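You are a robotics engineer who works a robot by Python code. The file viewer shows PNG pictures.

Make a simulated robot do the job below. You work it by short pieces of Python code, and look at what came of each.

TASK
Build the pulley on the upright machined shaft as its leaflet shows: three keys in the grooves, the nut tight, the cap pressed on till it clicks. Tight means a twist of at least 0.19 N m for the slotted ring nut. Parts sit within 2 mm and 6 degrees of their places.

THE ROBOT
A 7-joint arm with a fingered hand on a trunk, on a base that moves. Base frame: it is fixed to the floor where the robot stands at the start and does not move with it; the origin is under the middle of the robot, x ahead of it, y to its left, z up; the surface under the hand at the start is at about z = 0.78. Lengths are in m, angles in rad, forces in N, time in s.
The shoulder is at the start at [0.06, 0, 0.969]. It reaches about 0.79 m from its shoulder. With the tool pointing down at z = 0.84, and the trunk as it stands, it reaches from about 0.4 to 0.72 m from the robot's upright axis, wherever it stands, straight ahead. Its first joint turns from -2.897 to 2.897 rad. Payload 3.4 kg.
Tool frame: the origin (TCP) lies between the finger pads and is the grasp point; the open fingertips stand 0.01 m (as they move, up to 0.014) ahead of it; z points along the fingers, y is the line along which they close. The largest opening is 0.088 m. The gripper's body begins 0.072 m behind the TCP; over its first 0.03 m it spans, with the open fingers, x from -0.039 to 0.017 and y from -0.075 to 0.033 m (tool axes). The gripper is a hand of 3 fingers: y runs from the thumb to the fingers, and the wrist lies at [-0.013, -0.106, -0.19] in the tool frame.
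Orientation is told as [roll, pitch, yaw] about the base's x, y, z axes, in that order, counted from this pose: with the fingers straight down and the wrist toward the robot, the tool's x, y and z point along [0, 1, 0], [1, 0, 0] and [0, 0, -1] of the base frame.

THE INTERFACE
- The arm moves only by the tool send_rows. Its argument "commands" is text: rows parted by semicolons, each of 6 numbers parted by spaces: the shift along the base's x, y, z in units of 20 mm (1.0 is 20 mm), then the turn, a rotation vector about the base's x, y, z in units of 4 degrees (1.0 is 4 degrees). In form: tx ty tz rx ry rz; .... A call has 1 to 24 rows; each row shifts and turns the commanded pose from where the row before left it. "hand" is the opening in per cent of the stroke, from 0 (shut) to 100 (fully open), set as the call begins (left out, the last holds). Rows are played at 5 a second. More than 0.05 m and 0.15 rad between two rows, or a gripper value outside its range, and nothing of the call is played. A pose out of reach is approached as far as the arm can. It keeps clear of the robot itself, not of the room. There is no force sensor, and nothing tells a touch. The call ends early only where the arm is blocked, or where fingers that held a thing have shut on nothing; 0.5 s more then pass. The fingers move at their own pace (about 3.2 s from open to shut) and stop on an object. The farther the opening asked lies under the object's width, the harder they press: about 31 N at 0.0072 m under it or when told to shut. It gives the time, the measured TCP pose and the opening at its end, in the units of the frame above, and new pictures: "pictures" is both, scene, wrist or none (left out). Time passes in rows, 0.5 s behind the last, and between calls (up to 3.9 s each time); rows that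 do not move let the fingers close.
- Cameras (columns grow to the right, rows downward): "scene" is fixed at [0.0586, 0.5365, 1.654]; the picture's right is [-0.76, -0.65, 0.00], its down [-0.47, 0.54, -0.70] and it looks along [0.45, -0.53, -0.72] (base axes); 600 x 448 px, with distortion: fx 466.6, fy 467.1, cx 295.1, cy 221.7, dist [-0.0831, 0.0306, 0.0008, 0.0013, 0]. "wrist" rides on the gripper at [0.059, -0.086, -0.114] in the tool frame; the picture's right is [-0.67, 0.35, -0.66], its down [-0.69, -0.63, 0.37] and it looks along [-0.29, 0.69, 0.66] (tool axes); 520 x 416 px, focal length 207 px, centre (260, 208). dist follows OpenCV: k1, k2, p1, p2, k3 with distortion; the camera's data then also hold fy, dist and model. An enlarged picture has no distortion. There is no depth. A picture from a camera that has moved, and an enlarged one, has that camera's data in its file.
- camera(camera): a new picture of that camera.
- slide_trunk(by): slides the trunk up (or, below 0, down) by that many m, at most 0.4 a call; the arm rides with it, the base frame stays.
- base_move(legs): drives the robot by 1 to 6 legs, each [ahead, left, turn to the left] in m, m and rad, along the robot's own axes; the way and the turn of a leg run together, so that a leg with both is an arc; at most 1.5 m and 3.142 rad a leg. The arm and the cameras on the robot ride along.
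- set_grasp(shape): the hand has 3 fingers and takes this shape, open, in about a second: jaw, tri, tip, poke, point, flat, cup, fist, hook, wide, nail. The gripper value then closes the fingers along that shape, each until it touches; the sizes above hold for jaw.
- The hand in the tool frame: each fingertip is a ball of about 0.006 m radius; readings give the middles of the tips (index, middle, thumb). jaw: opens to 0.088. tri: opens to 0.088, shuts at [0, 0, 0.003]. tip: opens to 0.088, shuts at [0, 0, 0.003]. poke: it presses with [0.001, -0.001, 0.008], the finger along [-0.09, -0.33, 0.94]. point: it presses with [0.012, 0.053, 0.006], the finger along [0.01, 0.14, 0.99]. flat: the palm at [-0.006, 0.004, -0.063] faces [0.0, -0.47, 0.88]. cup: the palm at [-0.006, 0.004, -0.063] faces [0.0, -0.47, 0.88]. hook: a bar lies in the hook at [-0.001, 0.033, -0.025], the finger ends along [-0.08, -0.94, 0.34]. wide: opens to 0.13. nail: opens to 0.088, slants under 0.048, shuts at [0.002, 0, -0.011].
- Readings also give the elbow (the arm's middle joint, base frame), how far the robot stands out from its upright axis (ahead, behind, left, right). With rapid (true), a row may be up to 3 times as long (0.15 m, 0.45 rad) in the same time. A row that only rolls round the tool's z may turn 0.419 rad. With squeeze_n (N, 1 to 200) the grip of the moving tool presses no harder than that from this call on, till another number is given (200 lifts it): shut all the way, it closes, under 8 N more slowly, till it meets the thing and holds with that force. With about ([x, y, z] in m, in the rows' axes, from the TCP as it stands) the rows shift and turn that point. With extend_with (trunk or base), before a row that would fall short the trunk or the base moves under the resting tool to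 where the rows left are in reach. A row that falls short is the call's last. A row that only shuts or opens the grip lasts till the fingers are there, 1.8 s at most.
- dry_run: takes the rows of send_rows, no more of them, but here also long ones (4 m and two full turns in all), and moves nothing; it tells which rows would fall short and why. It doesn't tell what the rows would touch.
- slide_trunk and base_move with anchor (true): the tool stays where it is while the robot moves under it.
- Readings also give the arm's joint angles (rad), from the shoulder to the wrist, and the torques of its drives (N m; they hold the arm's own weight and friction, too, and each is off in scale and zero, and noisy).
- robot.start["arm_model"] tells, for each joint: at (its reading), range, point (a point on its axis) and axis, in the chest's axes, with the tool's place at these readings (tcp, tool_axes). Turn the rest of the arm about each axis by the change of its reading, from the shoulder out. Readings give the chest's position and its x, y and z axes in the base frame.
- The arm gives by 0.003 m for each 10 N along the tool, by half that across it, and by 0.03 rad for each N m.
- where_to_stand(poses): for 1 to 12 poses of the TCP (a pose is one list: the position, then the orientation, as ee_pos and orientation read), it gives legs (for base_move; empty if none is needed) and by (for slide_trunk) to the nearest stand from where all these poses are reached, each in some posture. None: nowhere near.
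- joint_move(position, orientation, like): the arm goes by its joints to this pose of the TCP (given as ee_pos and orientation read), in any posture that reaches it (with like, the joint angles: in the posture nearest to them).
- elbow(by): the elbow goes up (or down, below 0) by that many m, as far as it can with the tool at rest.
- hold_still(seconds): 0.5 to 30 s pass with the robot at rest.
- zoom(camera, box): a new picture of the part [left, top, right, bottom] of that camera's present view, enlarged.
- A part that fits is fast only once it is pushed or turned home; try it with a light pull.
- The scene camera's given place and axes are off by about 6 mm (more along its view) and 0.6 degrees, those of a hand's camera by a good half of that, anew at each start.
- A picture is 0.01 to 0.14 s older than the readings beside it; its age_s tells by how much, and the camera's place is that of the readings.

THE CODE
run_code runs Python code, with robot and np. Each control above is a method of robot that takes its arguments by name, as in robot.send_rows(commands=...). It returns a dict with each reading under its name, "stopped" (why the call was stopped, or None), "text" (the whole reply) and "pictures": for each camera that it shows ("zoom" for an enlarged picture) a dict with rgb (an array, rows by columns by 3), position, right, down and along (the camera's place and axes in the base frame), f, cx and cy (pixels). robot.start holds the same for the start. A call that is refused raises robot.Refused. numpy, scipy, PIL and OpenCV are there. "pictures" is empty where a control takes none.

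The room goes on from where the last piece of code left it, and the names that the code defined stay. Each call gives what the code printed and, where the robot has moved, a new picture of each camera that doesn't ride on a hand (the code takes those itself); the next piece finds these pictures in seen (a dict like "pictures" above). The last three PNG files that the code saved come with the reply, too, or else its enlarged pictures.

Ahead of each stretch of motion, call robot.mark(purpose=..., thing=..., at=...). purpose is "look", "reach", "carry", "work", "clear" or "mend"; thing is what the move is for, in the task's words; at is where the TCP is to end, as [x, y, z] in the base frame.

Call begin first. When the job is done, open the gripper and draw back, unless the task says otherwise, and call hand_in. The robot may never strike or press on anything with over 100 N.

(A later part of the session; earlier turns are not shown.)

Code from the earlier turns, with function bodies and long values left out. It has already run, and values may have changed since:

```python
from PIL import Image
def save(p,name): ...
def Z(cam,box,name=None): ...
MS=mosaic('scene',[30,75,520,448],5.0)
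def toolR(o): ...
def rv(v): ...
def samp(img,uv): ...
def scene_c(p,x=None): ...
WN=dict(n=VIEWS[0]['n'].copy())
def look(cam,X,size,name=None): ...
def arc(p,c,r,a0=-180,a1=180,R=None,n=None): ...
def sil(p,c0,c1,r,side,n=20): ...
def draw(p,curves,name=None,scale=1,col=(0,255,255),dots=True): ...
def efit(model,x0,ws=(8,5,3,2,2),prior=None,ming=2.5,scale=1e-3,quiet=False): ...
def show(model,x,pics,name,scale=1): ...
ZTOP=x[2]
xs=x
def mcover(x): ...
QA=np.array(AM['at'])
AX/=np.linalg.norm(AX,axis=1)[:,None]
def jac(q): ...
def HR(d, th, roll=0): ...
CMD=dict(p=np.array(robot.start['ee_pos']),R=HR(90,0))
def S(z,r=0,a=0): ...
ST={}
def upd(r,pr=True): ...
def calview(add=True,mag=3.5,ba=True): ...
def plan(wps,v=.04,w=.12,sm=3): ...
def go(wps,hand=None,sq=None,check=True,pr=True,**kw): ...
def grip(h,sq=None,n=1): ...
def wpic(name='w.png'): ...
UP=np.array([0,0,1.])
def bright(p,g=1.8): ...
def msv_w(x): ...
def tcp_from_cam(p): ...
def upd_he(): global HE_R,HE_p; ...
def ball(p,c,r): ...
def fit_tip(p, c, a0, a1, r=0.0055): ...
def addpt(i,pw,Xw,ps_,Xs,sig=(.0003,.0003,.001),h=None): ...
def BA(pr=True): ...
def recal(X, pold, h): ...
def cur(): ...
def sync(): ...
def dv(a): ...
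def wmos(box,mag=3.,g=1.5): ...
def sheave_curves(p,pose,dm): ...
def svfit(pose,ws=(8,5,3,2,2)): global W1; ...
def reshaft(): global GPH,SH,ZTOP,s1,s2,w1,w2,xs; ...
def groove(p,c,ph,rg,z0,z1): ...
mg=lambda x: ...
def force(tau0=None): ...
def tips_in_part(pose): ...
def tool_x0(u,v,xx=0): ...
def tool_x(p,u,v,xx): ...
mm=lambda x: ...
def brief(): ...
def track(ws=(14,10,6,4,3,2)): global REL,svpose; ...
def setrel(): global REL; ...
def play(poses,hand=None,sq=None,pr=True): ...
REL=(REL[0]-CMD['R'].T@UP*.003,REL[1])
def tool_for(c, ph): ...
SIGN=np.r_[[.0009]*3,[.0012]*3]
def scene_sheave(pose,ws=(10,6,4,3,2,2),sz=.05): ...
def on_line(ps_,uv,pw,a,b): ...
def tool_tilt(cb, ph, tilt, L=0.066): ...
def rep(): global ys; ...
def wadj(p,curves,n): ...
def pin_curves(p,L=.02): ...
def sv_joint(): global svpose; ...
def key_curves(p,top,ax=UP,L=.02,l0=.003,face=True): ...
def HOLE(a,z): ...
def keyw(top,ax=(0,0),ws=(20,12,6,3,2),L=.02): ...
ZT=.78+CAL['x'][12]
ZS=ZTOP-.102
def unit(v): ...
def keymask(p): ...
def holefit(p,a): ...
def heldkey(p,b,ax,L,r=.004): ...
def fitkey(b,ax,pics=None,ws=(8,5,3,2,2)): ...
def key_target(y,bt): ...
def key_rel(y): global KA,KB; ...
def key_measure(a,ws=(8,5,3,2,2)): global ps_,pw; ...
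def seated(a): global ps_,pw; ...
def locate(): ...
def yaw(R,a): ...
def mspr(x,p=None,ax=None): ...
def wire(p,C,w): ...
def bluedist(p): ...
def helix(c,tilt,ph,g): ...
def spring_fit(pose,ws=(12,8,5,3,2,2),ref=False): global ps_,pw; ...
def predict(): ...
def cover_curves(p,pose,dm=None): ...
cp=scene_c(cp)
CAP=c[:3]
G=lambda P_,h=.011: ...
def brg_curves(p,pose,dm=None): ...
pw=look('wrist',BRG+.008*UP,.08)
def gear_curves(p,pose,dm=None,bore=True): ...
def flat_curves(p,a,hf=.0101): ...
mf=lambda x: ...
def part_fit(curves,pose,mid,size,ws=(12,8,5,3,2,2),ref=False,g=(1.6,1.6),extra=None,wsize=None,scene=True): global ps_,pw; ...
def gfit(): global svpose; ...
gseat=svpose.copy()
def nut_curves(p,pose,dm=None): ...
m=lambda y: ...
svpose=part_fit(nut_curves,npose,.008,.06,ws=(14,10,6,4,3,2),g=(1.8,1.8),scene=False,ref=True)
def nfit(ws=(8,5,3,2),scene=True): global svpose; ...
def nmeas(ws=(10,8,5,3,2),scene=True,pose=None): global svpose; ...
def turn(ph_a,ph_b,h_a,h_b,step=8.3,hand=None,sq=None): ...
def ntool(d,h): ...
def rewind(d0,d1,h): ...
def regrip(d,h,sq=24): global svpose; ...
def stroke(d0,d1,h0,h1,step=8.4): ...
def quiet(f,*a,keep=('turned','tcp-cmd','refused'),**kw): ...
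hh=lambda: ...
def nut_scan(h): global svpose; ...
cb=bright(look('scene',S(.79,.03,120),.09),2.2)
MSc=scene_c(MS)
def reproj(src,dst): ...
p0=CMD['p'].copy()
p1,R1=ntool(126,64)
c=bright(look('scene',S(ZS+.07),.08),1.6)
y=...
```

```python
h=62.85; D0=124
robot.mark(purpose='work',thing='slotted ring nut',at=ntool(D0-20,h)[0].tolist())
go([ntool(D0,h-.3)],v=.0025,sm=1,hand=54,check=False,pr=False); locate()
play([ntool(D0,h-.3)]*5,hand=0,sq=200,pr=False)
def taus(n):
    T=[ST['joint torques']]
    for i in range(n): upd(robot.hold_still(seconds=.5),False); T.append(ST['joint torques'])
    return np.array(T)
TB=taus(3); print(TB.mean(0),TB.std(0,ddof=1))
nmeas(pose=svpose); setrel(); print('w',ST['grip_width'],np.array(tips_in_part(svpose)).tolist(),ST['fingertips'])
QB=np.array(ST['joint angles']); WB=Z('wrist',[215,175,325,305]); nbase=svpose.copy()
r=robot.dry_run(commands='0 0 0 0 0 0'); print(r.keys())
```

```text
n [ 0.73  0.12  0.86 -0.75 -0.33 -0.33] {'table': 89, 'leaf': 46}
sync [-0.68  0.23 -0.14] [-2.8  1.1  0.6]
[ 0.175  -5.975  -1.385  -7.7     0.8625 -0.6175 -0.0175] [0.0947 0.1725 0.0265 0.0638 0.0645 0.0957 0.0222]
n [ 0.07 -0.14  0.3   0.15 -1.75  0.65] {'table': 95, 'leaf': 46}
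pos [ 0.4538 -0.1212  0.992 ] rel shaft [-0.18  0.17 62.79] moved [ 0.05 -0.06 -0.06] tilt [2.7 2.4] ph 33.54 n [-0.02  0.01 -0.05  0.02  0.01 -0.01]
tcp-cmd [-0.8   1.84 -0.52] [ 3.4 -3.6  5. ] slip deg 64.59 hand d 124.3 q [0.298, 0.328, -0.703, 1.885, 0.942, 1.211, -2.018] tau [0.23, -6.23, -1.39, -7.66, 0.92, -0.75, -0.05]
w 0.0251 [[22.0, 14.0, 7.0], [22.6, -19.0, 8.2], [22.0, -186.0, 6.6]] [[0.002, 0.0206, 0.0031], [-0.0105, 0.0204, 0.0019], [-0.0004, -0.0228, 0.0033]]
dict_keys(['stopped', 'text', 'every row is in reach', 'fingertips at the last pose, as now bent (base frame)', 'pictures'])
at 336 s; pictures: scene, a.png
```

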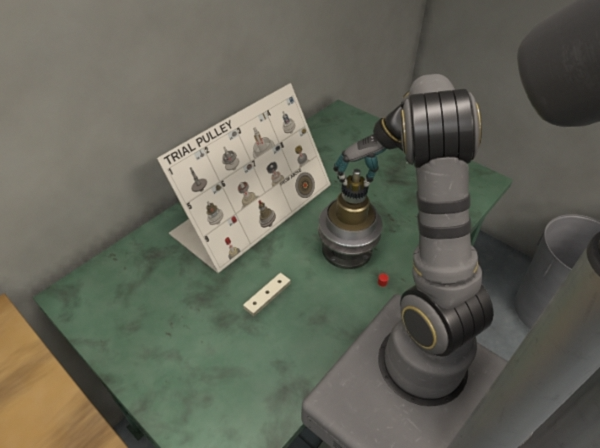

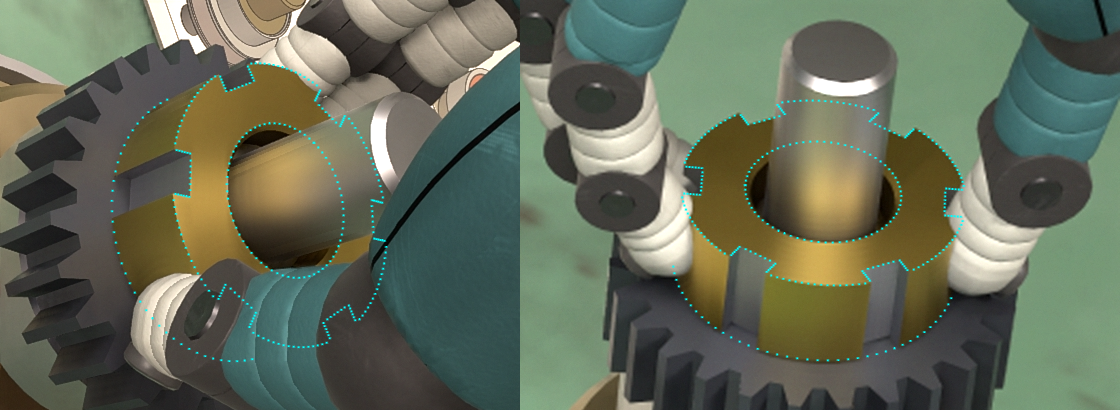

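```python
FD=np.array([[0.469,-0.365,-0.319,1.539,0.333,1.482,-0.745,-0.1,-1.69,0.41,-6.35,0.31,-0.31,0.03],[0.469,-0.367,-0.319,1.539,0.333,1.48,-0.745,-0.09,-1.41,0.4,-6.12,0.28,-0.3,0.03],[0.082,0.976,-0.524,1.014,0.319,0.344,1.103,-0.07,-9.87,-2.24,-6.71,0.01,-0.63,0.05],[0.098,1.051,-0.499,1.038,0.337,0.243,1.11,0.21,-9.82,-1.77,-6.59,0.06,-0.65,-0.02],[0.077,1.047,-0.569,0.932,0.29,0.428,1.134,-0.19,-10.08,-2.39,-6.62,-0.09,-0.46,0.06],[-0.087,-0.197,-0.246,2.281,0.798,0.447,-0.365,0.17,-3.31,-0.05,-7.09,0.18,-0.2,0.0],[-0.34,0.798,0.333,1.785,-1.545,0.693,2.463,0.14,-8.07,1.19,-5.04,-0.3,0.21,0.03],[0.271,-0.044,0.375,2.396,-0.977,0.269,1.607,0.36,-3.47,0.13,-5.59,-0.17,-0.24,0.07],[0.295,0.061,0.429,2.47,-1.894,0.311,2.538,-0.12,-4.08,-0.06,-5.36,-0.09,0.15,-0.03],[-0.976,0.829,-0.501,1.838,-0.511,-0.188,1.288,-0.31,-7.64,-2.14,-4.62,0.14,-0.4,-0.01],[0.951,1.436,1.609,1.415,-0.726,1.459,-1.019,-0.39,-7.56,4.73,-1.67,0.42,-0.17,0.04],[0.963,1.461,1.55,1.463,-0.761,1.403,-1.037,-0.12,-7.76,4.9,-1.04,0.4,-0.12,0.02],[-0.45,1.044,0.515,1.428,-1.485,1.086,2.48,0.34,-9.33,1.97,-4.61,-0.32,0.07,-0.03],[-0.595,0.768,-0.389,1.319,-0.094,1.761,2.957,-0.01,-8.51,-1.81,-5.39,-0.32,0.25,0.07],[-0.576,0.817,-0.379,1.347,-0.068,1.679,2.95,-0.11,-8.76,-1.53,-5.13,-0.23,0.31,0.05],[0.75,0.963,-0.237,1.361,1.314,0.916,-1.243,-0.28,-9.29,-0.55,-5.69,0.4,0.09,0.04],[0.407,0.794,-0.314,1.81,1.669,0.808,-1.531,0.14,-7.93,-0.89,-4.93,0.34,0.23,0.0],[0.033,-0.209,-0.012,2.203,0.307,0.489,0.0,-0.05,-3.47,-0.23,-6.77,0.08,-0.43,0.04],[-0.307,0.661,0.29,2.122,-2.335,0.398,2.625,0.26,-6.78,0.92,-4.27,-0.16,0.29,0.08],[0.417,0.141,-0.476,2.171,1.018,0.641,-1.475,-0.05,-4.68,-0.25,-5.93,0.23,0.0,0.05],[-0.443,1.096,-0.199,1.201,0.014,0.222,0.436,-0.06,-9.76,-1.01,-6.36,0.02,-0.52,0.06],[0.124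,0.108,-0.766,2.178,1.005,0.642,-1.436,-0.05,-4.26,-0.48,-6.27,0.24,-0.01,0.04],[-0.134,1.36,0.124,0.695,-0.775,0.553,1.164,-0.01,-10.66,-0.14,-7.06,-0.18,-0.33,0.03],[0.518,0.606,-0.412,1.403,0.606,1.721,-2.571,-0.23,-7.34,-0.8,-6.0,0.13,0.37,0.02],[0.414,0.668,-0.229,1.267,-0.01,1.85,2.887,-0.15,-8.26,-0.69,-5.68,-0.16,0.33,0.02],[0.314,0.353,-0.703,1.85,0.935,1.243,-2.037,0.21,-5.56,-1.16,-6.04,0.32,0.19,0.03]])
def greg(q):
    R=np.eye(3); Rs=[]; axs=[]
    for i in range(7): axs.append(R@AX[i]); R=R@rv(AX[i]*(q[i]-QA[i])); Rs.append(R)
    Y=np.zeros((7,28))
    for j in range(7):
        Y[j,21+j]=1
        for l in range(j,7): Y[j,3*l:3*l+3]=np.cross(UP,axs[j])@Rs[l]
    return Y
sg=np.array([.2,.3,.2,.3,.05,.06,.03]); A=np.vstack([greg(r[:7])/sg[:,None] for r in FD]); b=np.concatenate([r[7:]/sg for r in FD])
GP=np.linalg.solve(A.T@A+np.eye(28)*.01,A.T@b); rs=((A@GP-b).reshape(-1,7)*sg); print('resid',rs.std(0)); sg=np.maximum(rs.std(0)*1.1,.025)
def wrench(T):
    q=np.array(ST['joint angles']); d=np.mean(np.atleast_2d(T),0)-greg(q)@GP; J=jac(q).T/sg[:,None]; Pn=np.diag(1/np.array([20,20,20,.05,.05,2])**2)
    C=np.linalg.inv(J.T@J+Pn); w=C@J.T@(d/sg); print('hand exerts F',w[:3].round(1),'M',w[3:].round(3),'sd Mz',np.sqrt(C[5,5]).round(3),'tool F',(CMD['R'].T@w[:3]).round(1)); return w
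wrench(TB)
OFFS=np.array([.0006,-.0012,0]); DN=D0
def twist(da,n=2):
    global DN
    m_=max(2,int(np.ceil(abs(da)/2.5))); ps=[ntool(DN-da*(i+1)/m_,h-.3) for i in range(m_)]; DN-=da
    play([(p+OFFS,R) for p,R in ps],pr=False); w=wrench(taus(n))
    quiet(nmeas,pose=svpose,keep=('pos','tcp-cmd')); print('w',ST['grip_width'],np.array(tips_in_part(svpose)).tolist(),ST['fingertips'],'nut ph',np.degrees(svpose[5]).round(2)); return w
w=twist(8)
```

```text
resid [0.1939 0.3141 0.183  0.3312 0.042  0.0499 0.0294]
hand exerts F [ 3.1 -3.   0.7] M [-0.007  0.015 -0.063] sd Mz 0.046 tool F [-4.3  0.9 -0.7]
hand exerts F [ 4.3 -7.4  2.1] M [-0.009  0.031 -0.109] sd Mz 0.046 tool F [-8.6  0.6 -2.1]
pos [ 0.4546 -0.1215  0.9921] rel shaft [ 0.65 -0.17 62.91] moved [ 0.83 -0.34  0.12] tilt [6.1 4.1] ph 32.21 
tcp-cmd [-0.68  3.8  -0.27] [ 6.4 -3.4  6.4] slip deg 6.59 hand d 116.4 q [0.267, 0.274, -0.719, 1.948, 0.956,
w 0.0245 [[21.9, 10.0, 7.4], [22.4, -23.0, 8.3], [22.6, -188.0, 8.6]] [[0.0019, 0.02, 0.0028], [-0.0105, 0.0204, 0.0019], [-0.003, -0.0236, 0.0013]] nut ph 32.21
at 339 s; pictures: scene, a.png
```

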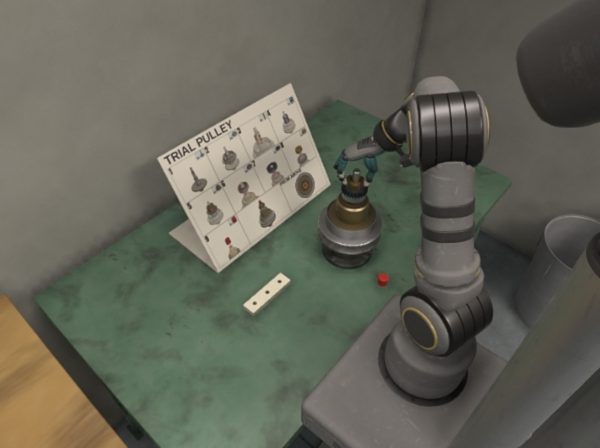

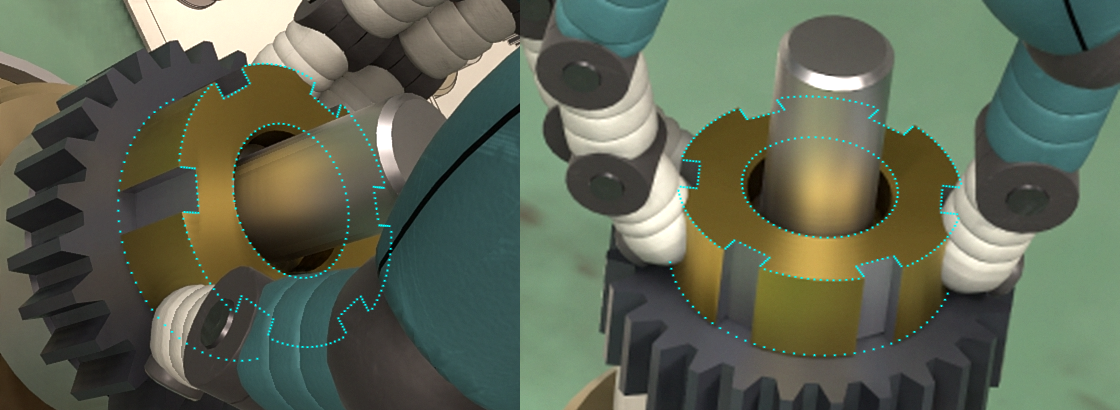

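```python
OFFS=OFFS-w[:3]*[1,1,0]*.0006
w=twist(5)
```

```text
hand exerts F [ 0.1 -2.2  1.5] M [-0.01   0.021 -0.261] sd Mz 0.046 tool F [-2.1 -0.7 -1.5]
pos [ 0.4545 -0.1211  0.992 ] rel shaft [ 0.47  0.28 62.76] moved [-0.18  0.45 -0.16] tilt [2.8 2.4] ph 32.17 
tcp-cmd [ 1.52  0.05 -0.34] [ 8.1 -4.1  8.7] slip deg 11.42 hand d 111.5 q [0.243, 0.229, -0.728, 1.997, 0.956
w 0.0243 [[22.3, 19.0, 7.3], [23.4, -23.0, 6.0], [22.7, -200.0, 8.1]] [[0.0067, 0.0187, 0.0031], [-0.0092, 0.0222, 0.0044], [-0.0005, -0.023, 0.0019]] nut ph 32.17
at 340 s; pictures: scene, a.png
```

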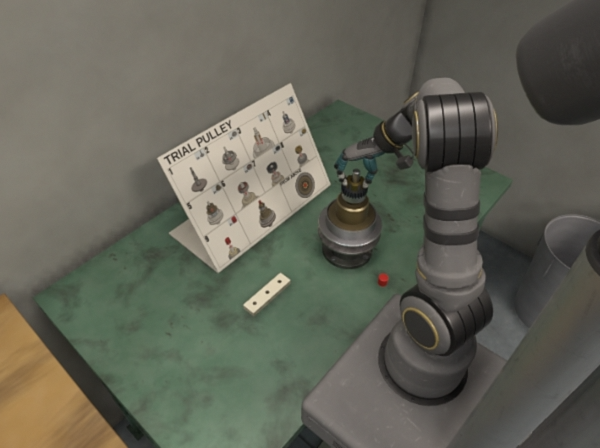

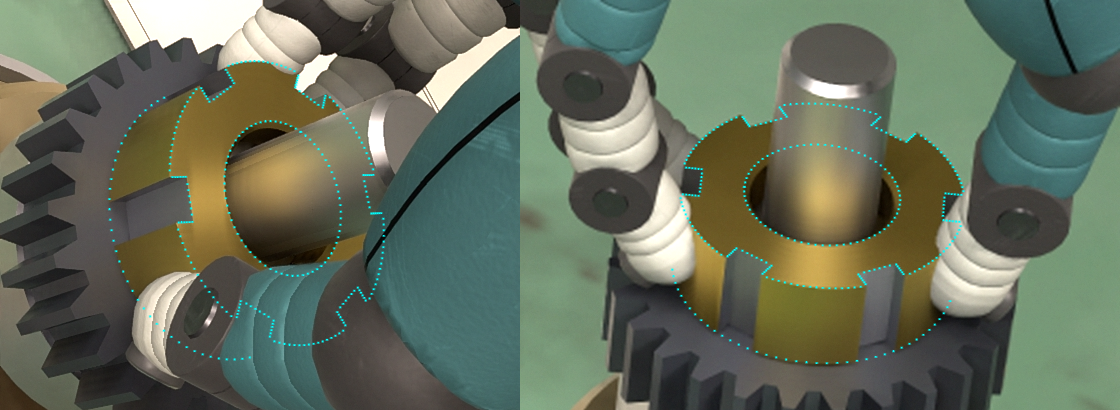

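```python
OFFS=OFFS-.0012*dv(DN)
w=twist(5,n=3)
```

```text
hand exerts F [-0.9 -0.9  2.1] M [-0.     0.012 -0.262] sd Mz 0.046 tool F [-0.6 -1.1 -2.1]
pos [ 0.4545 -0.1211  0.9919] rel shaft [ 0.54  0.23 62.71] moved [ 0.06 -0.05 -0.04] tilt [3.2 1.5] ph 32.09 
tcp-cmd [ 0.54  1.8  -0.22] [ 6.   1.7 11.7] slip deg 16.17 hand d 106.7 q [0.216, 0.19, -0.735, 2.033, 0.944,
w 0.0242 [[22.0, 7.0, 7.9], [22.6, -34.0, 7.9], [22.4, -207.0, 8.7]] [[0.0035, 0.0203, 0.0025], [-0.0124, 0.0214, 0.0025], [-0.0007, -0.0219, 0.0017]] nut ph 32.09
at 343 s; pictures: scene, a.png
```

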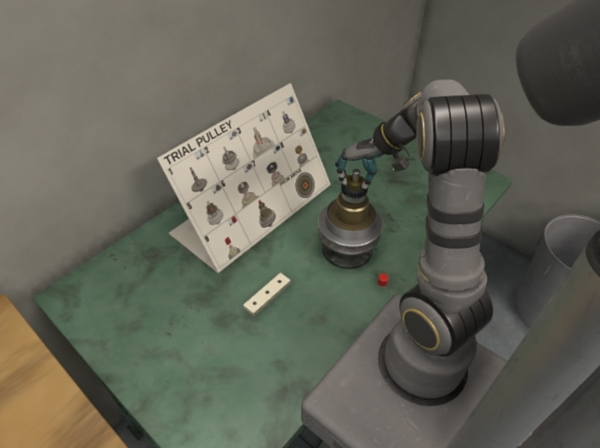

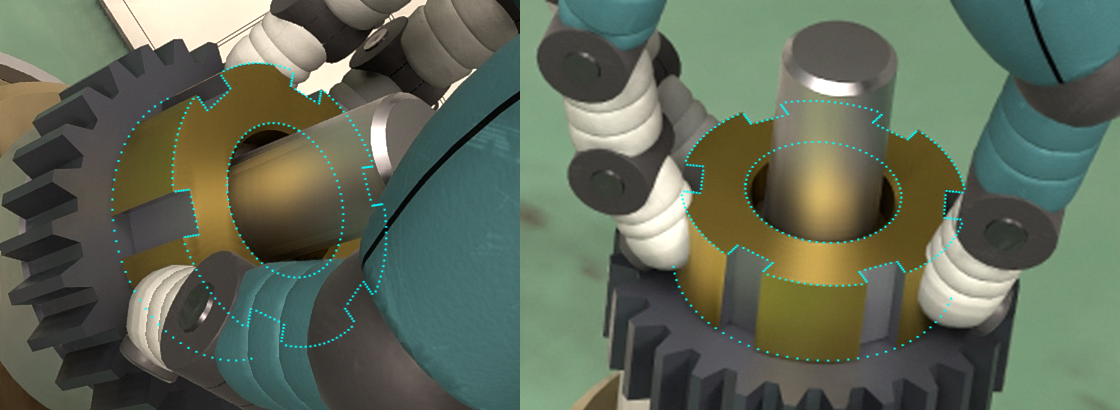

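```python
robot.mark(purpose='clear',thing='slotted ring nut',at=S(1.07).tolist())
play([(CMD['p'],CMD['R'])],hand=60,pr=False)
w0=wrench(taus(3)); print('net twist',w[5]-w0[5])
nmeas(pose=svpose); sync()
c=bright(look('scene',S(ZS+.063,.02,120),.025),2.6); d=bright(look('wrist',S(ZS+.063,.02,150),.025),1.8)
Image.fromarray(np.hstack([c['rgb'][:410],d['rgb'][:410]])).save('b.png')
c=bright(look('scene',S(ZS+.07),.08),1.6)
y=efit(lambda y:gear_curves(c,y,bore=False)+gear_curves(pw,y,bore=False),gseat,ws=(5,3,2),scale=np.r_[[1e-3]*3,.02,.02,.02],quiet=True); print('gear',(y[:3]-S(ZS))*1e3,y[3:5],np.degrees(y[5]))
```

```text
hand exerts F [ 0.   0.1 -0. ] M [-0.005  0.003 -0.006] sd Mz 0.046 tool F [0. 0. 0.]
net twist -0.25590754994774617
n [ 0.49 -0.93  0.36  0.98 -0.83 -0.38] {'table': 60, 'leaf': 65}
pos [ 0.4545 -0.1211  0.992 ] rel shaft [ 0.48  0.3  62.79] moved [-0.06  0.07  0.08] tilt [2.3 2.2] ph 32.16 n [-0.03  0.01 -0.03  0.02  0.   -0.01]
tcp-cmd [0.38 0.06 0.6 ] [ 3.9  2.4 -2.3] slip deg 17.05 hand d 105.9 q [0.213, 0.185, -0.737, 2.035, 0.941, 0.953, -1.765] tau [-0.05, -4.56, -0.69, -5.87, 0.32, 0.05, 0.03]
sync [0.35 0.06 0.57] [ 3.9  2.4 -2.3]
gear [ 0.2237  0.4006 48.0428] [ 0.0122 -0.0435] -0.6948524060084299
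at 346 s; pictures: scene, a.png, b.png
```

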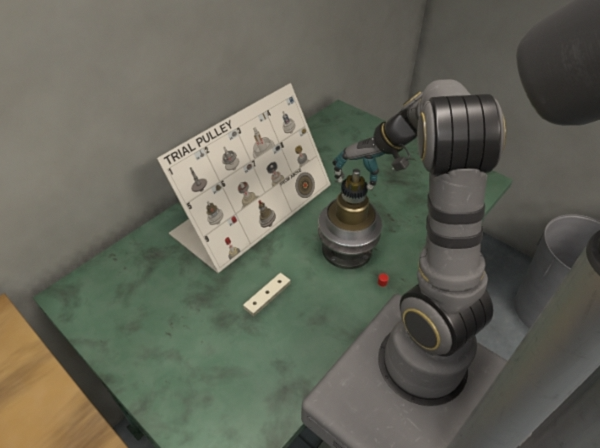

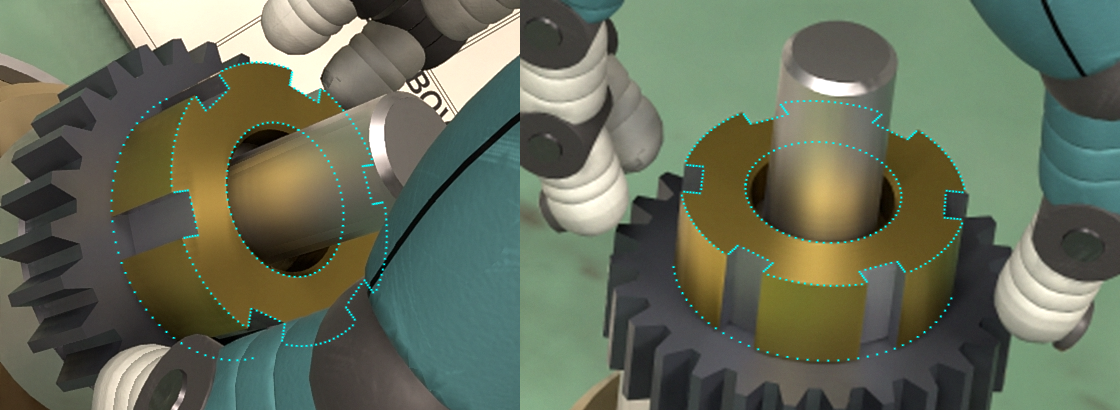

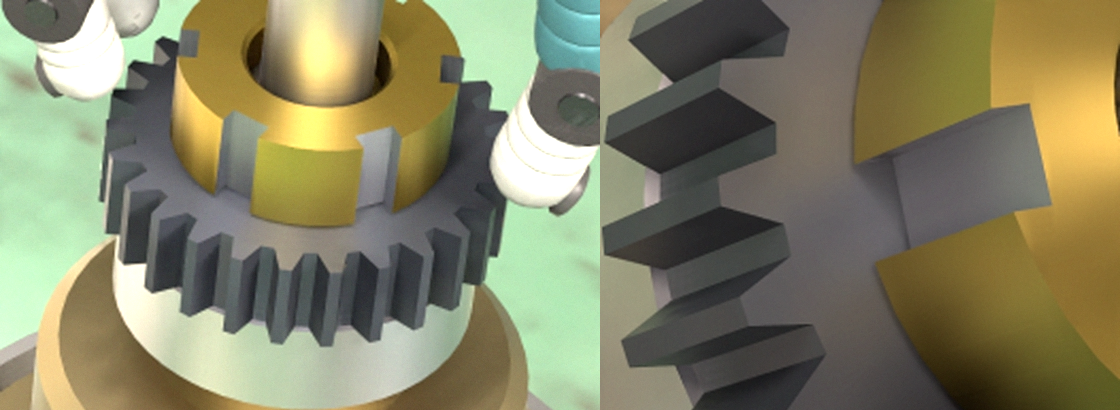

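```python
nfinal=svpose.copy(); p0=CMD['p'].copy(); R_=CMD['R']; Rg=HR(140,0); CJ=np.array([-.001,-.0008,.003]); tgt=CAP+.0125*UP-Rg@CJ
robot.mark(purpose='reach',thing='cap',at=tgt.tolist())
go([(p0+.02*UP,R_,.015),(S(1.068),R_),([.345,-.097,1.05],HR(128,0)),(tgt+.14*UP,Rg),(tgt+.028*UP,Rg,.028)],hand=46,v=.035)
locate()
def cap_curves(p,pose,dm=None):
    r,H,e=dm if dm is not None else CPD; R=rv([pose[3],pose[4],0]); n=R[:,2]; c=np.array(pose[:3])
    return [(p,arc(p,c+(H-e)*n,r-.0003,100,260,R=R)),(p,arc(p,c,r,-85,85,R=R))]+[(p,sil(p,c+.001*n,c+(H-.002)*n,r,sd,30)) for sd in(-1,1)]
pw=bright(look('wrist',CAP+.01*UP,.05),1.3)
m=lambda y:cap_curves(cp,np.r_[y[:2],ZT,0,0],np.r_[y[2:4],.0005])+wadj(pw,cap_curves(pw,np.r_[y[:2],ZT,0,0],np.r_[y[2:4],.0005]),y[4:])
y=efit(m,np.r_[CAP[:2],.0111,.021,np.zeros(6)],ws=(10,6,4,3,2),prior=np.r_[[1]*4,SIGN*.5]); print(y); CPD=np.r_[y[2:4],.0005]; CAP[:2]=y[:2]; WN['n']=WN['n']+y[4:]; show(m,y,[pw,cp],'a.png')
```

```text
16 rows
t 349.9 stop None ee [0.3318, -0.0911, 0.8242] d_mm [1.1 0.6 0.1] d_mrad [ 1.5 -1.3  4.3] w 0.039 
 q [0.527, 0.705, -0.646, 2.175, 1.147, 1.154, -2.902] tau [0.27, -5.99, -1.51, -3.25, 0.12, 0.39, 0.0] 
 tips [[0.005, 0.026, 0.0041], [-0.01, 0.0257, 0.0022], [-0.0002, -0.0271, 0.0033]] chest [0.081, 0.1088, 1.0889]
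n [ 0.29 -0.1   0.47  0.77 -1.3   0.49] {'table': 61, 'leaf': 7}
sync [ 1.32  0.62 -0.22] [ 1.3 -0.8  4. ]
inl ['37/40', '42/42', '27/30', '28/30', '38/40', '42/42', '30/30', '14/30'] sd [0.01 0.02 0.01 0.04 0.12 0.1  0.12 0.55 0.58 0.59]
[ 0.331  -0.093   0.0112  0.0209 -0.     -0.0001 -0.0001  0.0001  0.0001 -0.    ]
at 350 s; pictures: scene, a.png
```

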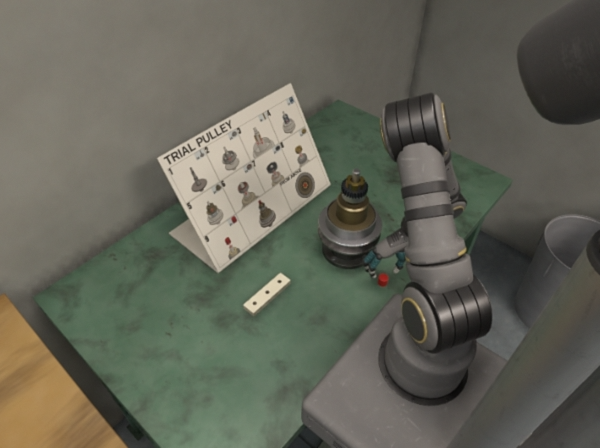

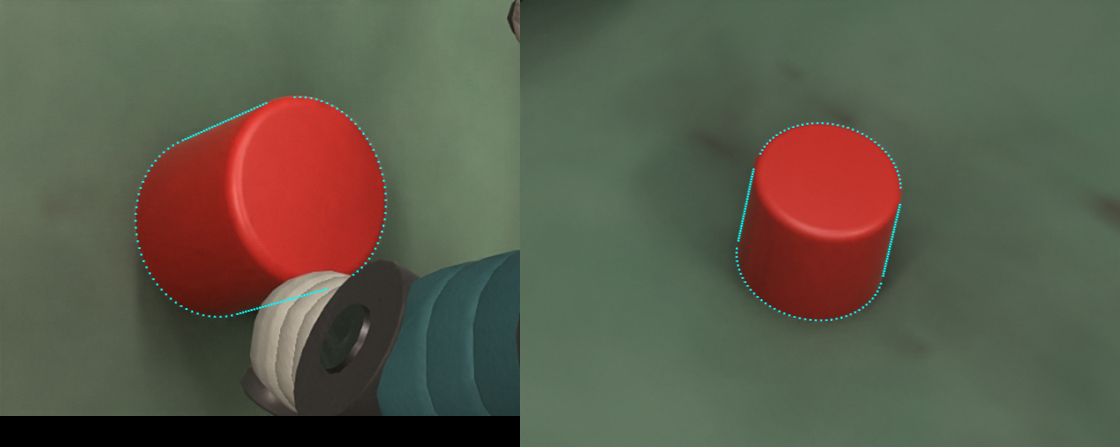

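```python
c=bright(look('scene',S(ZS+.068),.075),1.9); save(c,'b.png')
sc6=np.r_[[1e-3]*3,.02,.02,.02]
y=efit(lambda y:gear_curves(c,y,bore=False),np.r_[S(ZS+.0479)+[.0005,.0003,0],0,0,np.radians(-2.5)],ws=(5,3,2),scale=sc6,prior=[1,1,1e-5,1,1,1],quiet=True); print('gear',(y[:3]-S(ZS))*1e3,y[3:5],np.degrees(y[5])); cs=gear_curves(c,y,bore=False)
y=efit(lambda y:nut_curves(c,y),nfinal,ws=(5,3,2),scale=sc6,prior=[1,1,1e-5,1,1,1],quiet=True); print('nut',(y[:3]-S(ZS))*1e3,y[3:5],np.degrees(y[5]))
d=efit(lambda d:[(q,C+np.r_[d,0]) for q,C in pin_curves(c)],[.0005,.0002],ws=(6,4,3,2)); print('pin',d*1e3); PIN=S(ZTOP)+np.r_[d,0]
draw(c,[C for q,C in cs],'b.png')
sync(); tgt=CAP+.0125*UP-Rg@CJ
go([(tgt+.012*UP,Rg),(tgt,Rg)],v=.008,sm=2,pr=False)
locate(); play([(tgt,Rg)]*5,hand=0,sq=14)
locate(); svpose=part_fit(cap_curves,np.r_[CAP,0,0,0],.01,.05,ws=(14,10,6,4,3,2),g=(1.3,1.3),ref=True); setrel(); print(np.array(tips_in_part(svpose)))
```

```text
gear [ 0.4241  0.0976 47.8999] [0.0005 0.0004] -3.324472218638114
nut [ 0.4462  0.2695 62.7904] [0.0022 0.0006] 32.21300411070583
inl ['29/40', '30/37', '20/20', '19/20'] sd [0.02 0.02]
pin [0.5682 0.0752]
sync [-0.02 -0.11 -0.08] [ 0.1  0.1 -0. ]
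n [ 1.17  0.75  0.08  0.94  0.26 -1.24] {'table': 36, 'leaf': 6}
sync [-0.77 -0.51  0.13] [ 0.6 -0.3  4.3]
t 352.9 stop None ee [0.3305, -0.092, 0.7953] d_mm [-0.3 -0.3 -0.8] d_mrad [ 0.9 -2.1 -6.7] w 0.0138 
 q [0.576, 0.798, -0.588, 2.149, 1.215, 1.122, -2.967] tau [-0.03, -6.35, -1.82, -2.48, 0.04, 0.37, 0.04] 
 tips [[0.0044, 0.0128, 0.0038], [-0.0089, 0.0144, 0.0038], [-0.0002, -0.0136, 0.0024]] chest [0.0811, 0.1087, 1.0889]
n [ 0.03  0.51 -1.07 -0.12  1.06 -0.07] {'table': 34, 'leaf': 7}
sync [-0.19  0.44 -0.86] [ 0.6 -1.  -4.7]
pos [ 0.3319 -0.0929  0.7813] rel shaft [-122.1    28.49 -147.95] moved [0.85 0.12 0.68] tilt [-29.3  18.5] ph -0.0 n [-0.01  0.18 -0.14  0.03  0.03  0.03]
[[  14.5   76.    10.5]
 [  16.1   25.    10.5]
 [  13.6 -138.    10.9]]
at 353 s; pictures: scene, b.png, a.png
```

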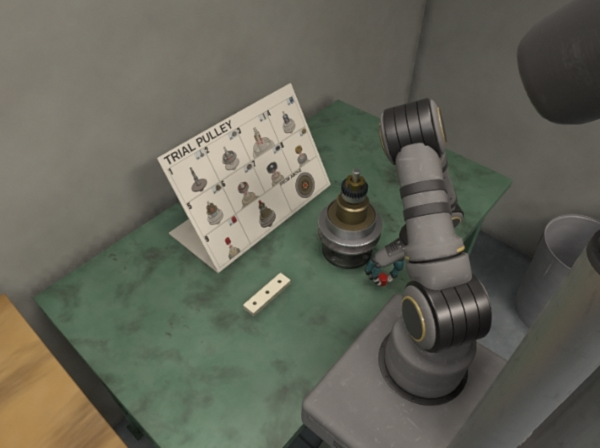

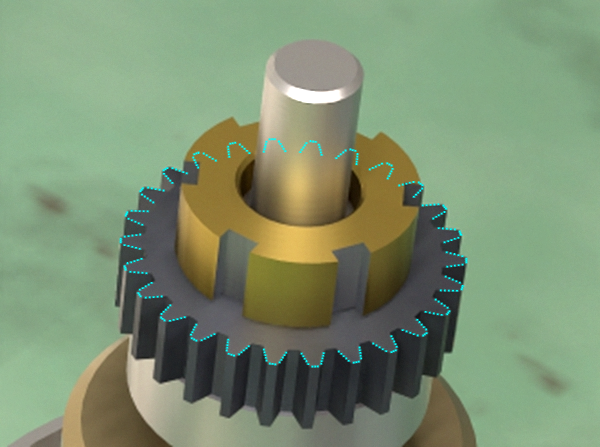

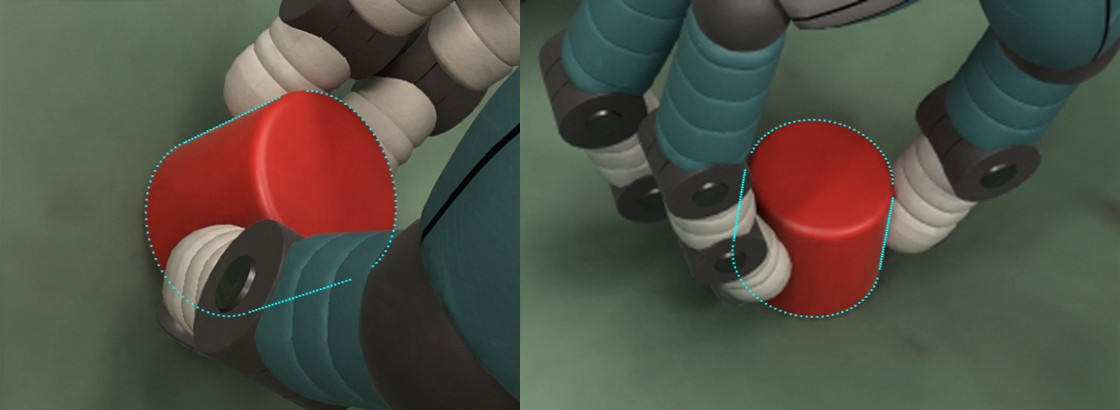

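```python
import inspect
print(CMD); print(brief()); print(PIN,CAP,CJ,svpose,REL)
```

```text
{'p': array([ 0.3306, -0.0913,  0.7952]), 'R': array([[-0.763 ,  0.6464,  0.001 ],
       [ 0.6464,  0.763 ,  0.0006],
       [-0.0003,  0.0011, -1.    ]])}
352.9 w 0.0138 tips [[4.4, 12.8, 3.8], [-8.9, 14.4, 3.8], [-0.2, -13.6, 2.4]] F [-1.   1.3 -2.2]
None
[ 0.4546 -0.1213  1.0312] [ 0.331  -0.093   0.7806] [-0.001  -0.0008  0.003 ] [ 0.3319 -0.0929  0.7813 -0.0293  0.0185 -0.    ] (array([-0.0021, -0.0005,  0.0138]), array([[-0.7631,  0.6463,  0.0046],
       [ 0.646 ,  0.7625,  0.0354],
       [ 0.0194,  0.03  , -0.9994]]))
at 353 s; pictures: none, as the robot has not moved
```

```python
pw=bright(look('wrist',svpose[:3]+.01*UP,.06),1.3); p2=bright(look('scene',svpose[:3]+.01*UP,.08),1.3)
Image.fromarray(np.hstack([pw['rgb'][:410],p2['rgb'][:410]])).save('a.png')
print(CPD, ST['joint angles'])
pe,Re=tool_for(PIN+.006*UP,-40); print(pe,Re)
```

```text
[0.0112 0.0209 0.0005] [0.576, 0.798, -0.588, 2.149, 1.215, 1.122, -2.967]
[ 0.4542 -0.1192  1.0511] [[-0.1691  0.985   0.0341]
 [ 0.9856  0.1688  0.0105]
 [ 0.0046  0.0354 -0.9994]]
at 353 s; pictures: a.png
```

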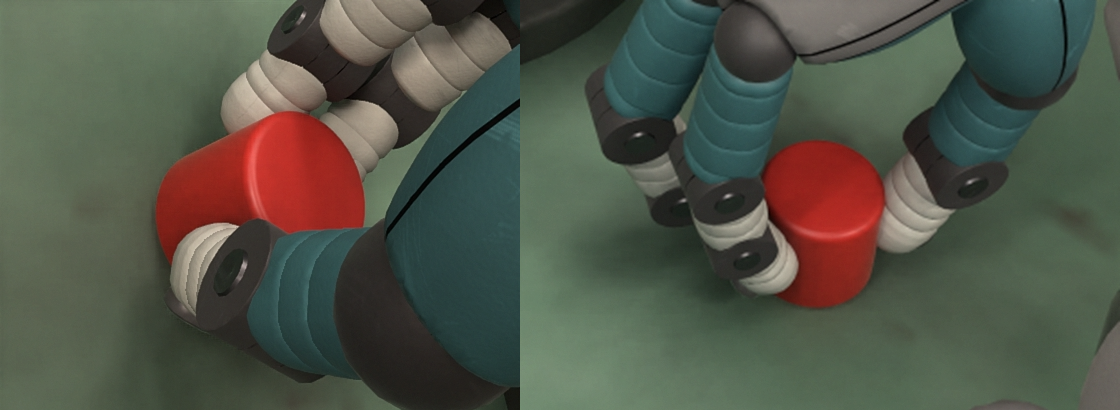

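```python
pe,Re=tool_for(PIN+.006*UP,-40)
robot.mark(purpose='carry',thing='cap',at=[float(x) for x in pe-.024*UP])
p0=CMD['p'].copy()
go([(p0+.016*UP,CMD['R'],.008),([p0[0],p0[1],.96],HR(135,0),.035),([.355,-.098,1.05],HR(118,0),.035),(pe+[-.02,0,.016],Re,.03),(pe+.010*UP,Re,.012),(pe,Re,.006)])
locate(); svpose=part_fit(cap_curves,predict(),.005,.06,ws=(12,8,5,3,2,2),g=(1.3,1.3),ref=True); print((svpose[:3]-PIN)*1e3)
```

```text
18 rows
t 357.0 stop None ee [0.4547, -0.121, 1.0525] d_mm [ 0.5 -1.8  1.4] d_mrad [ 1.5 -0.3  2.3] w 0.0144 
 q [0.187, 0.04, -0.737, 2.012, 0.813, 0.927, -1.532] tau [0.17, -3.69, -0.29, -6.98, 0.38, 0.04, 0.03] 
 tips [[0.0057, 0.0119, 0.0034], [-0.009, 0.0141, 0.0034], [-0.0002, -0.0158, 0.0021]] chest [0.0809, 0.1089, 1.0888]
n [ 0.1   0.25 -0.02 -0.15 -1.07 -0.77] {'table': 61, 'leaf': 76}
sync [ 0.81 -0.07  0.47] [ 2.7 -0.3  2.9]
pos [ 0.4553 -0.1215  1.0378] rel shaft [  1.32  -0.1  108.59] moved [-0.07 -0.14  0.13] tilt [ 23.6 -24.4] ph -39.83 n [ 0.05  0.14 -0.08  0.03  0.01  0.03]
[ 0.7504 -0.1775  6.5907]
at 357 s; pictures: scene, a.png
```

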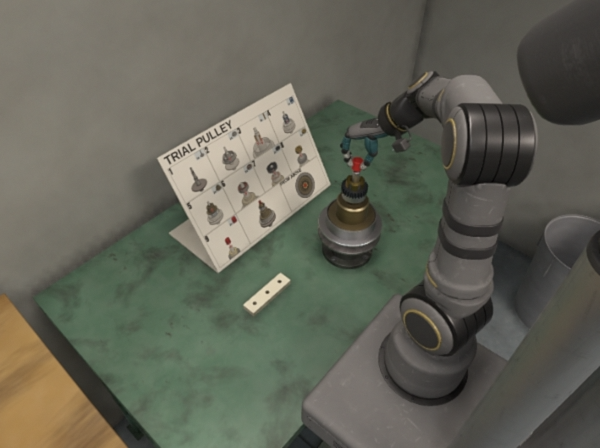

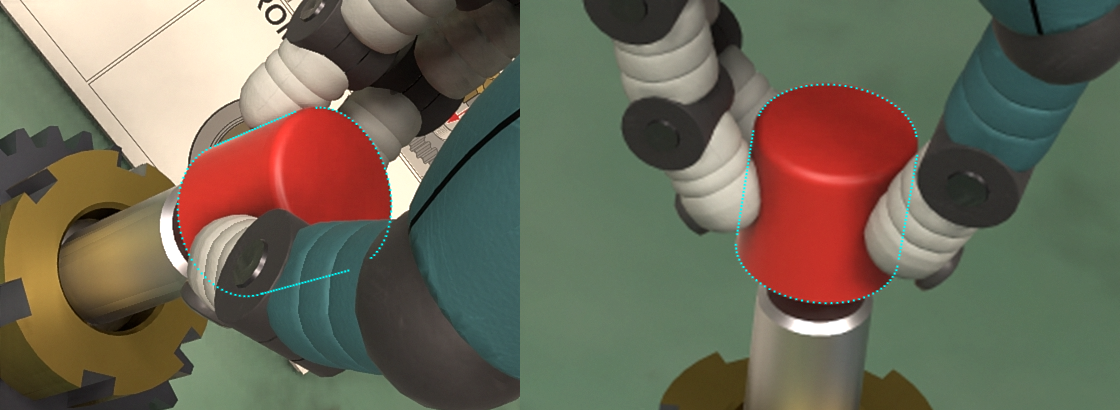

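```python
print(xs)
pw=bright(look('wrist',svpose[:3]+.004*UP,.05),1.3); ps_=bright(look('scene',svpose[:3]+.004*UP,.05),1.3)
Image.fromarray(np.hstack([pw['rgb'][:410],ps_['rgb'][:410]])).resize((1680,615),Image.LANCZOS).save('a.png')
```

```text
[ 0.454  -0.1214  1.0312  0.0068  0.008   0.0125  0.018   0.8526  0.0728]
at 357 s; pictures: a.png
```

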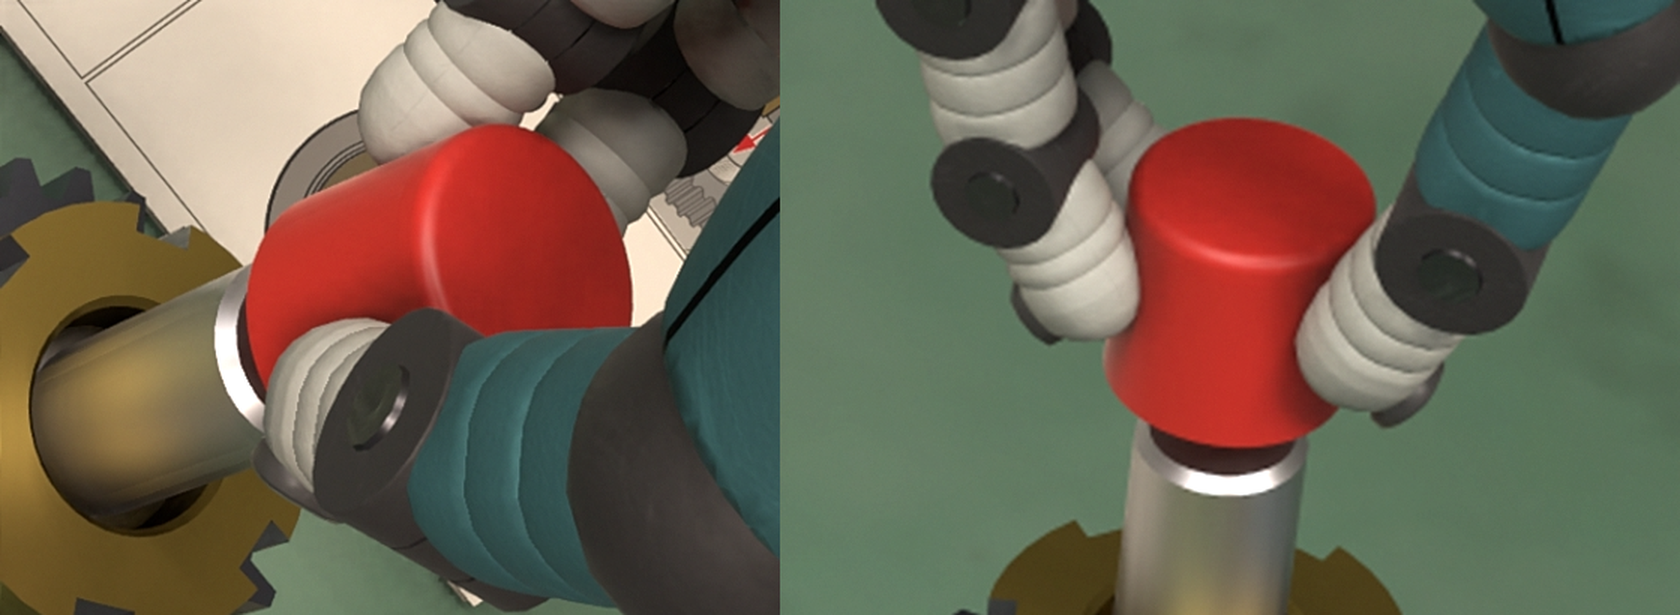

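```python
def capvis(p,pose):
    r,H,e=CPD; R=rv([pose[3],pose[4],0]); n=R[:,2]; c=np.array(pose[:3])
    if p['cam']=='scene':
        return [(p,arc(p,c+(H-e)*n,r-.0003,100,260,R=R)),(p,arc(p,c,r,-80,50,R=R)),(p,sil(p,c+.001*n,c+(H-.002)*n,r,-1,30))]
    return [(p,arc(p,c+(H-e)*n,r-.0003,140,260,R=R)),(p,arc(p,c,r,-85,15,R=R)),(p,sil(p,c+.001*n,c+(H-.002)*n,r,-1,30))]
def pinvis(p,c,t):
    R=rv([t[0],t[1],0]); n=R[:,2]
    o=[(p,arc(p,c,xs[3],-60,60 if p['cam']=='scene' else 20,R=R)),(p,arc(p,c-.0012*n,xs[4],-60,60 if p['cam']=='scene' else 30,R=R))]
    return o+[(p,sil(p,c-.003*n,c-.02*n,xs[4],-1)),(p,sil(p,c-(.003 if p['cam']=='scene' else .011)*n,c-.02*n,xs[4],1))]
m=lambda y:capvis(ps_,y[:5])+capvis(pw,y[:5])+pinvis(ps_,y[5:8],y[8:])+pinvis(pw,y[5:8],y[8:])
y=efit(m,np.r_[svpose[:5],PIN,0,0],ws=(6,4,3,2,2),prior=[1,1,1,1,1,1,1,1,.004,.004],scale=np.r_[[1e-3]*3,.02,.02,[1e-3]*3,.02,.02])
print(y[:3],y[3:5]*1e3,(y[5:8]-PIN)*1e3,y[8:]*1e3,(y[:3]-y[5:8])*1e3)
cs=m(y); Image.fromarray(np.hstack([draw(p,[C for q,C in cs if q is p])[:410] for p in(pw,ps_)])).resize((1680,615),Image.LANCZOS).save('a.png')
```

```text
inl ['38/40', '32/32', '11/30', '29/30', '24/25', '19/30', '30/30', '18/30', '18/20', '19/20', '20/20', '22/22', '10/20', '20/20'] sd [0.04 0.03 0.02 3.12 3.63 0.02 0.03 0.04 1.9  1.92]
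[ 0.4554 -0.1215  1.0379] [ 14.4433 -32.7001] [-0.1231  0.3363  0.2935] [2.5568 2.1313] [ 0.9245 -0.5542  6.3567]
at 357 s; pictures: a.png
```

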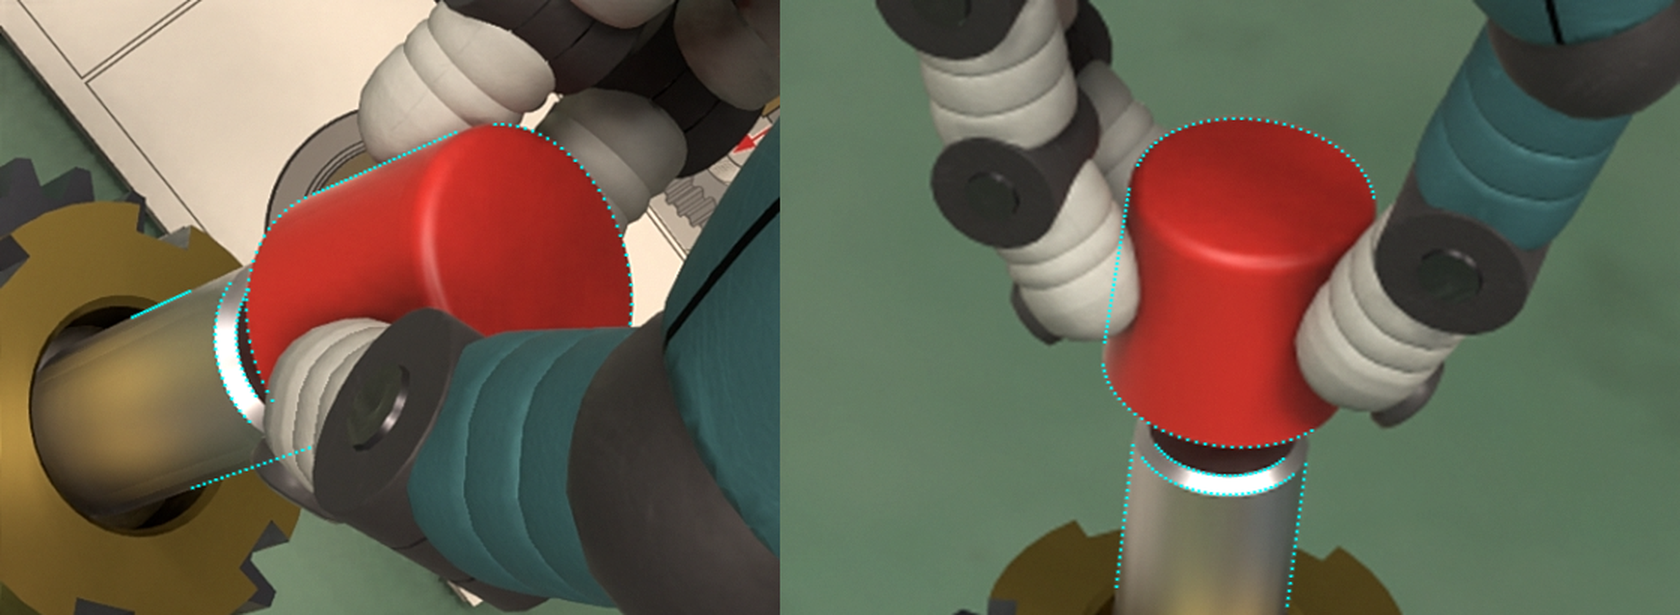

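```python
PIN=y[5:8].copy(); svpose=np.r_[y[:3],.017,-.030,svpose[5]]; setrel()
w0=wrench(ST['joint torques'])
a=tool_for(PIN+.002*UP,-40); b=tool_for(PIN-.008*UP,-40)
go([(*a,.0022),(*b,.0025)],sm=2)
wrench(ST['joint torques'])
WN['n']=np.zeros(6); calview(add=False)
def capfit(pose):
    global pw,ps_
    pw=bright(look('wrist',pose[:3]+.006*UP,.055),1.3); ps_=bright(look('scene',pose[:3]+.006*UP,.055),1.3)
    m=lambda y:capvis(ps_,y[:5])+capvis(pw,y[:5])
    y=efit(m,pose[:5],ws=(12,8,6,4,3,2,2),scale=np.r_[[1e-3]*3,.02,.02]); cs=m(y)
    Image.fromarray(np.hstack([draw(p,[C for q,C in cs if q is p])[:410] for p in(pw,ps_)])).resize((1680,615),Image.LANCZOS).save('a.png')
    print('cap rel pin top',((y[:3]-PIN)*1e3).round(2),'moved in hand',((y[:3]-pose[:3])*1e3).round(2),'tilt',(y[3:5]*1e3).round(1)); return np.r_[y,pose[5]]
svpose=capfit(predict())
```

```text
hand exerts F [-0.4  0.   1. ] M [0.011 0.001 0.024] sd Mz 0.049 tool F [ 0.1 -0.4 -1. ]
8 rows
t 359.1 stop None ee [0.4548, -0.1196, 1.037] d_mm [ 0.2 -1.2 -0. ] d_mrad [-8.1 -3.7 -3. ] w 0.014 
 q [0.18, 0.052, -0.726, 2.04, 0.806, 0.874, -1.538] tau [-0.08, -3.46, -0.14, -6.01, 0.36, -0.12, -0.02] 
 tips [[0.0057, 0.0119, 0.0034], [-0.0093, 0.0134, 0.0029], [0.0005, -0.0152, 0.0029]] chest [0.081, 0.1089, 1.0888]
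hand exerts F [ 0.9 -0.3 -1.1] M [ 0.008 -0.012  0.046] sd Mz 0.048 tool F [-0.5  0.9  1.1]
n [-0.27 -0.14  0.52 -0.67 -1.71  0.99] {'table': 52, 'leaf': 76}
inl ['40/40', '32/32', '9/30', '30/30', '23/25', '27/30'] sd [0.04 0.02 0.02 2.64 3.49]
cap rel pin top [-0.15 -0.29 -8.25] moved in hand [-0.15  0.37 -0.27] tilt [ 3.9 -5.4]
at 359 s; pictures: scene, a.png
```

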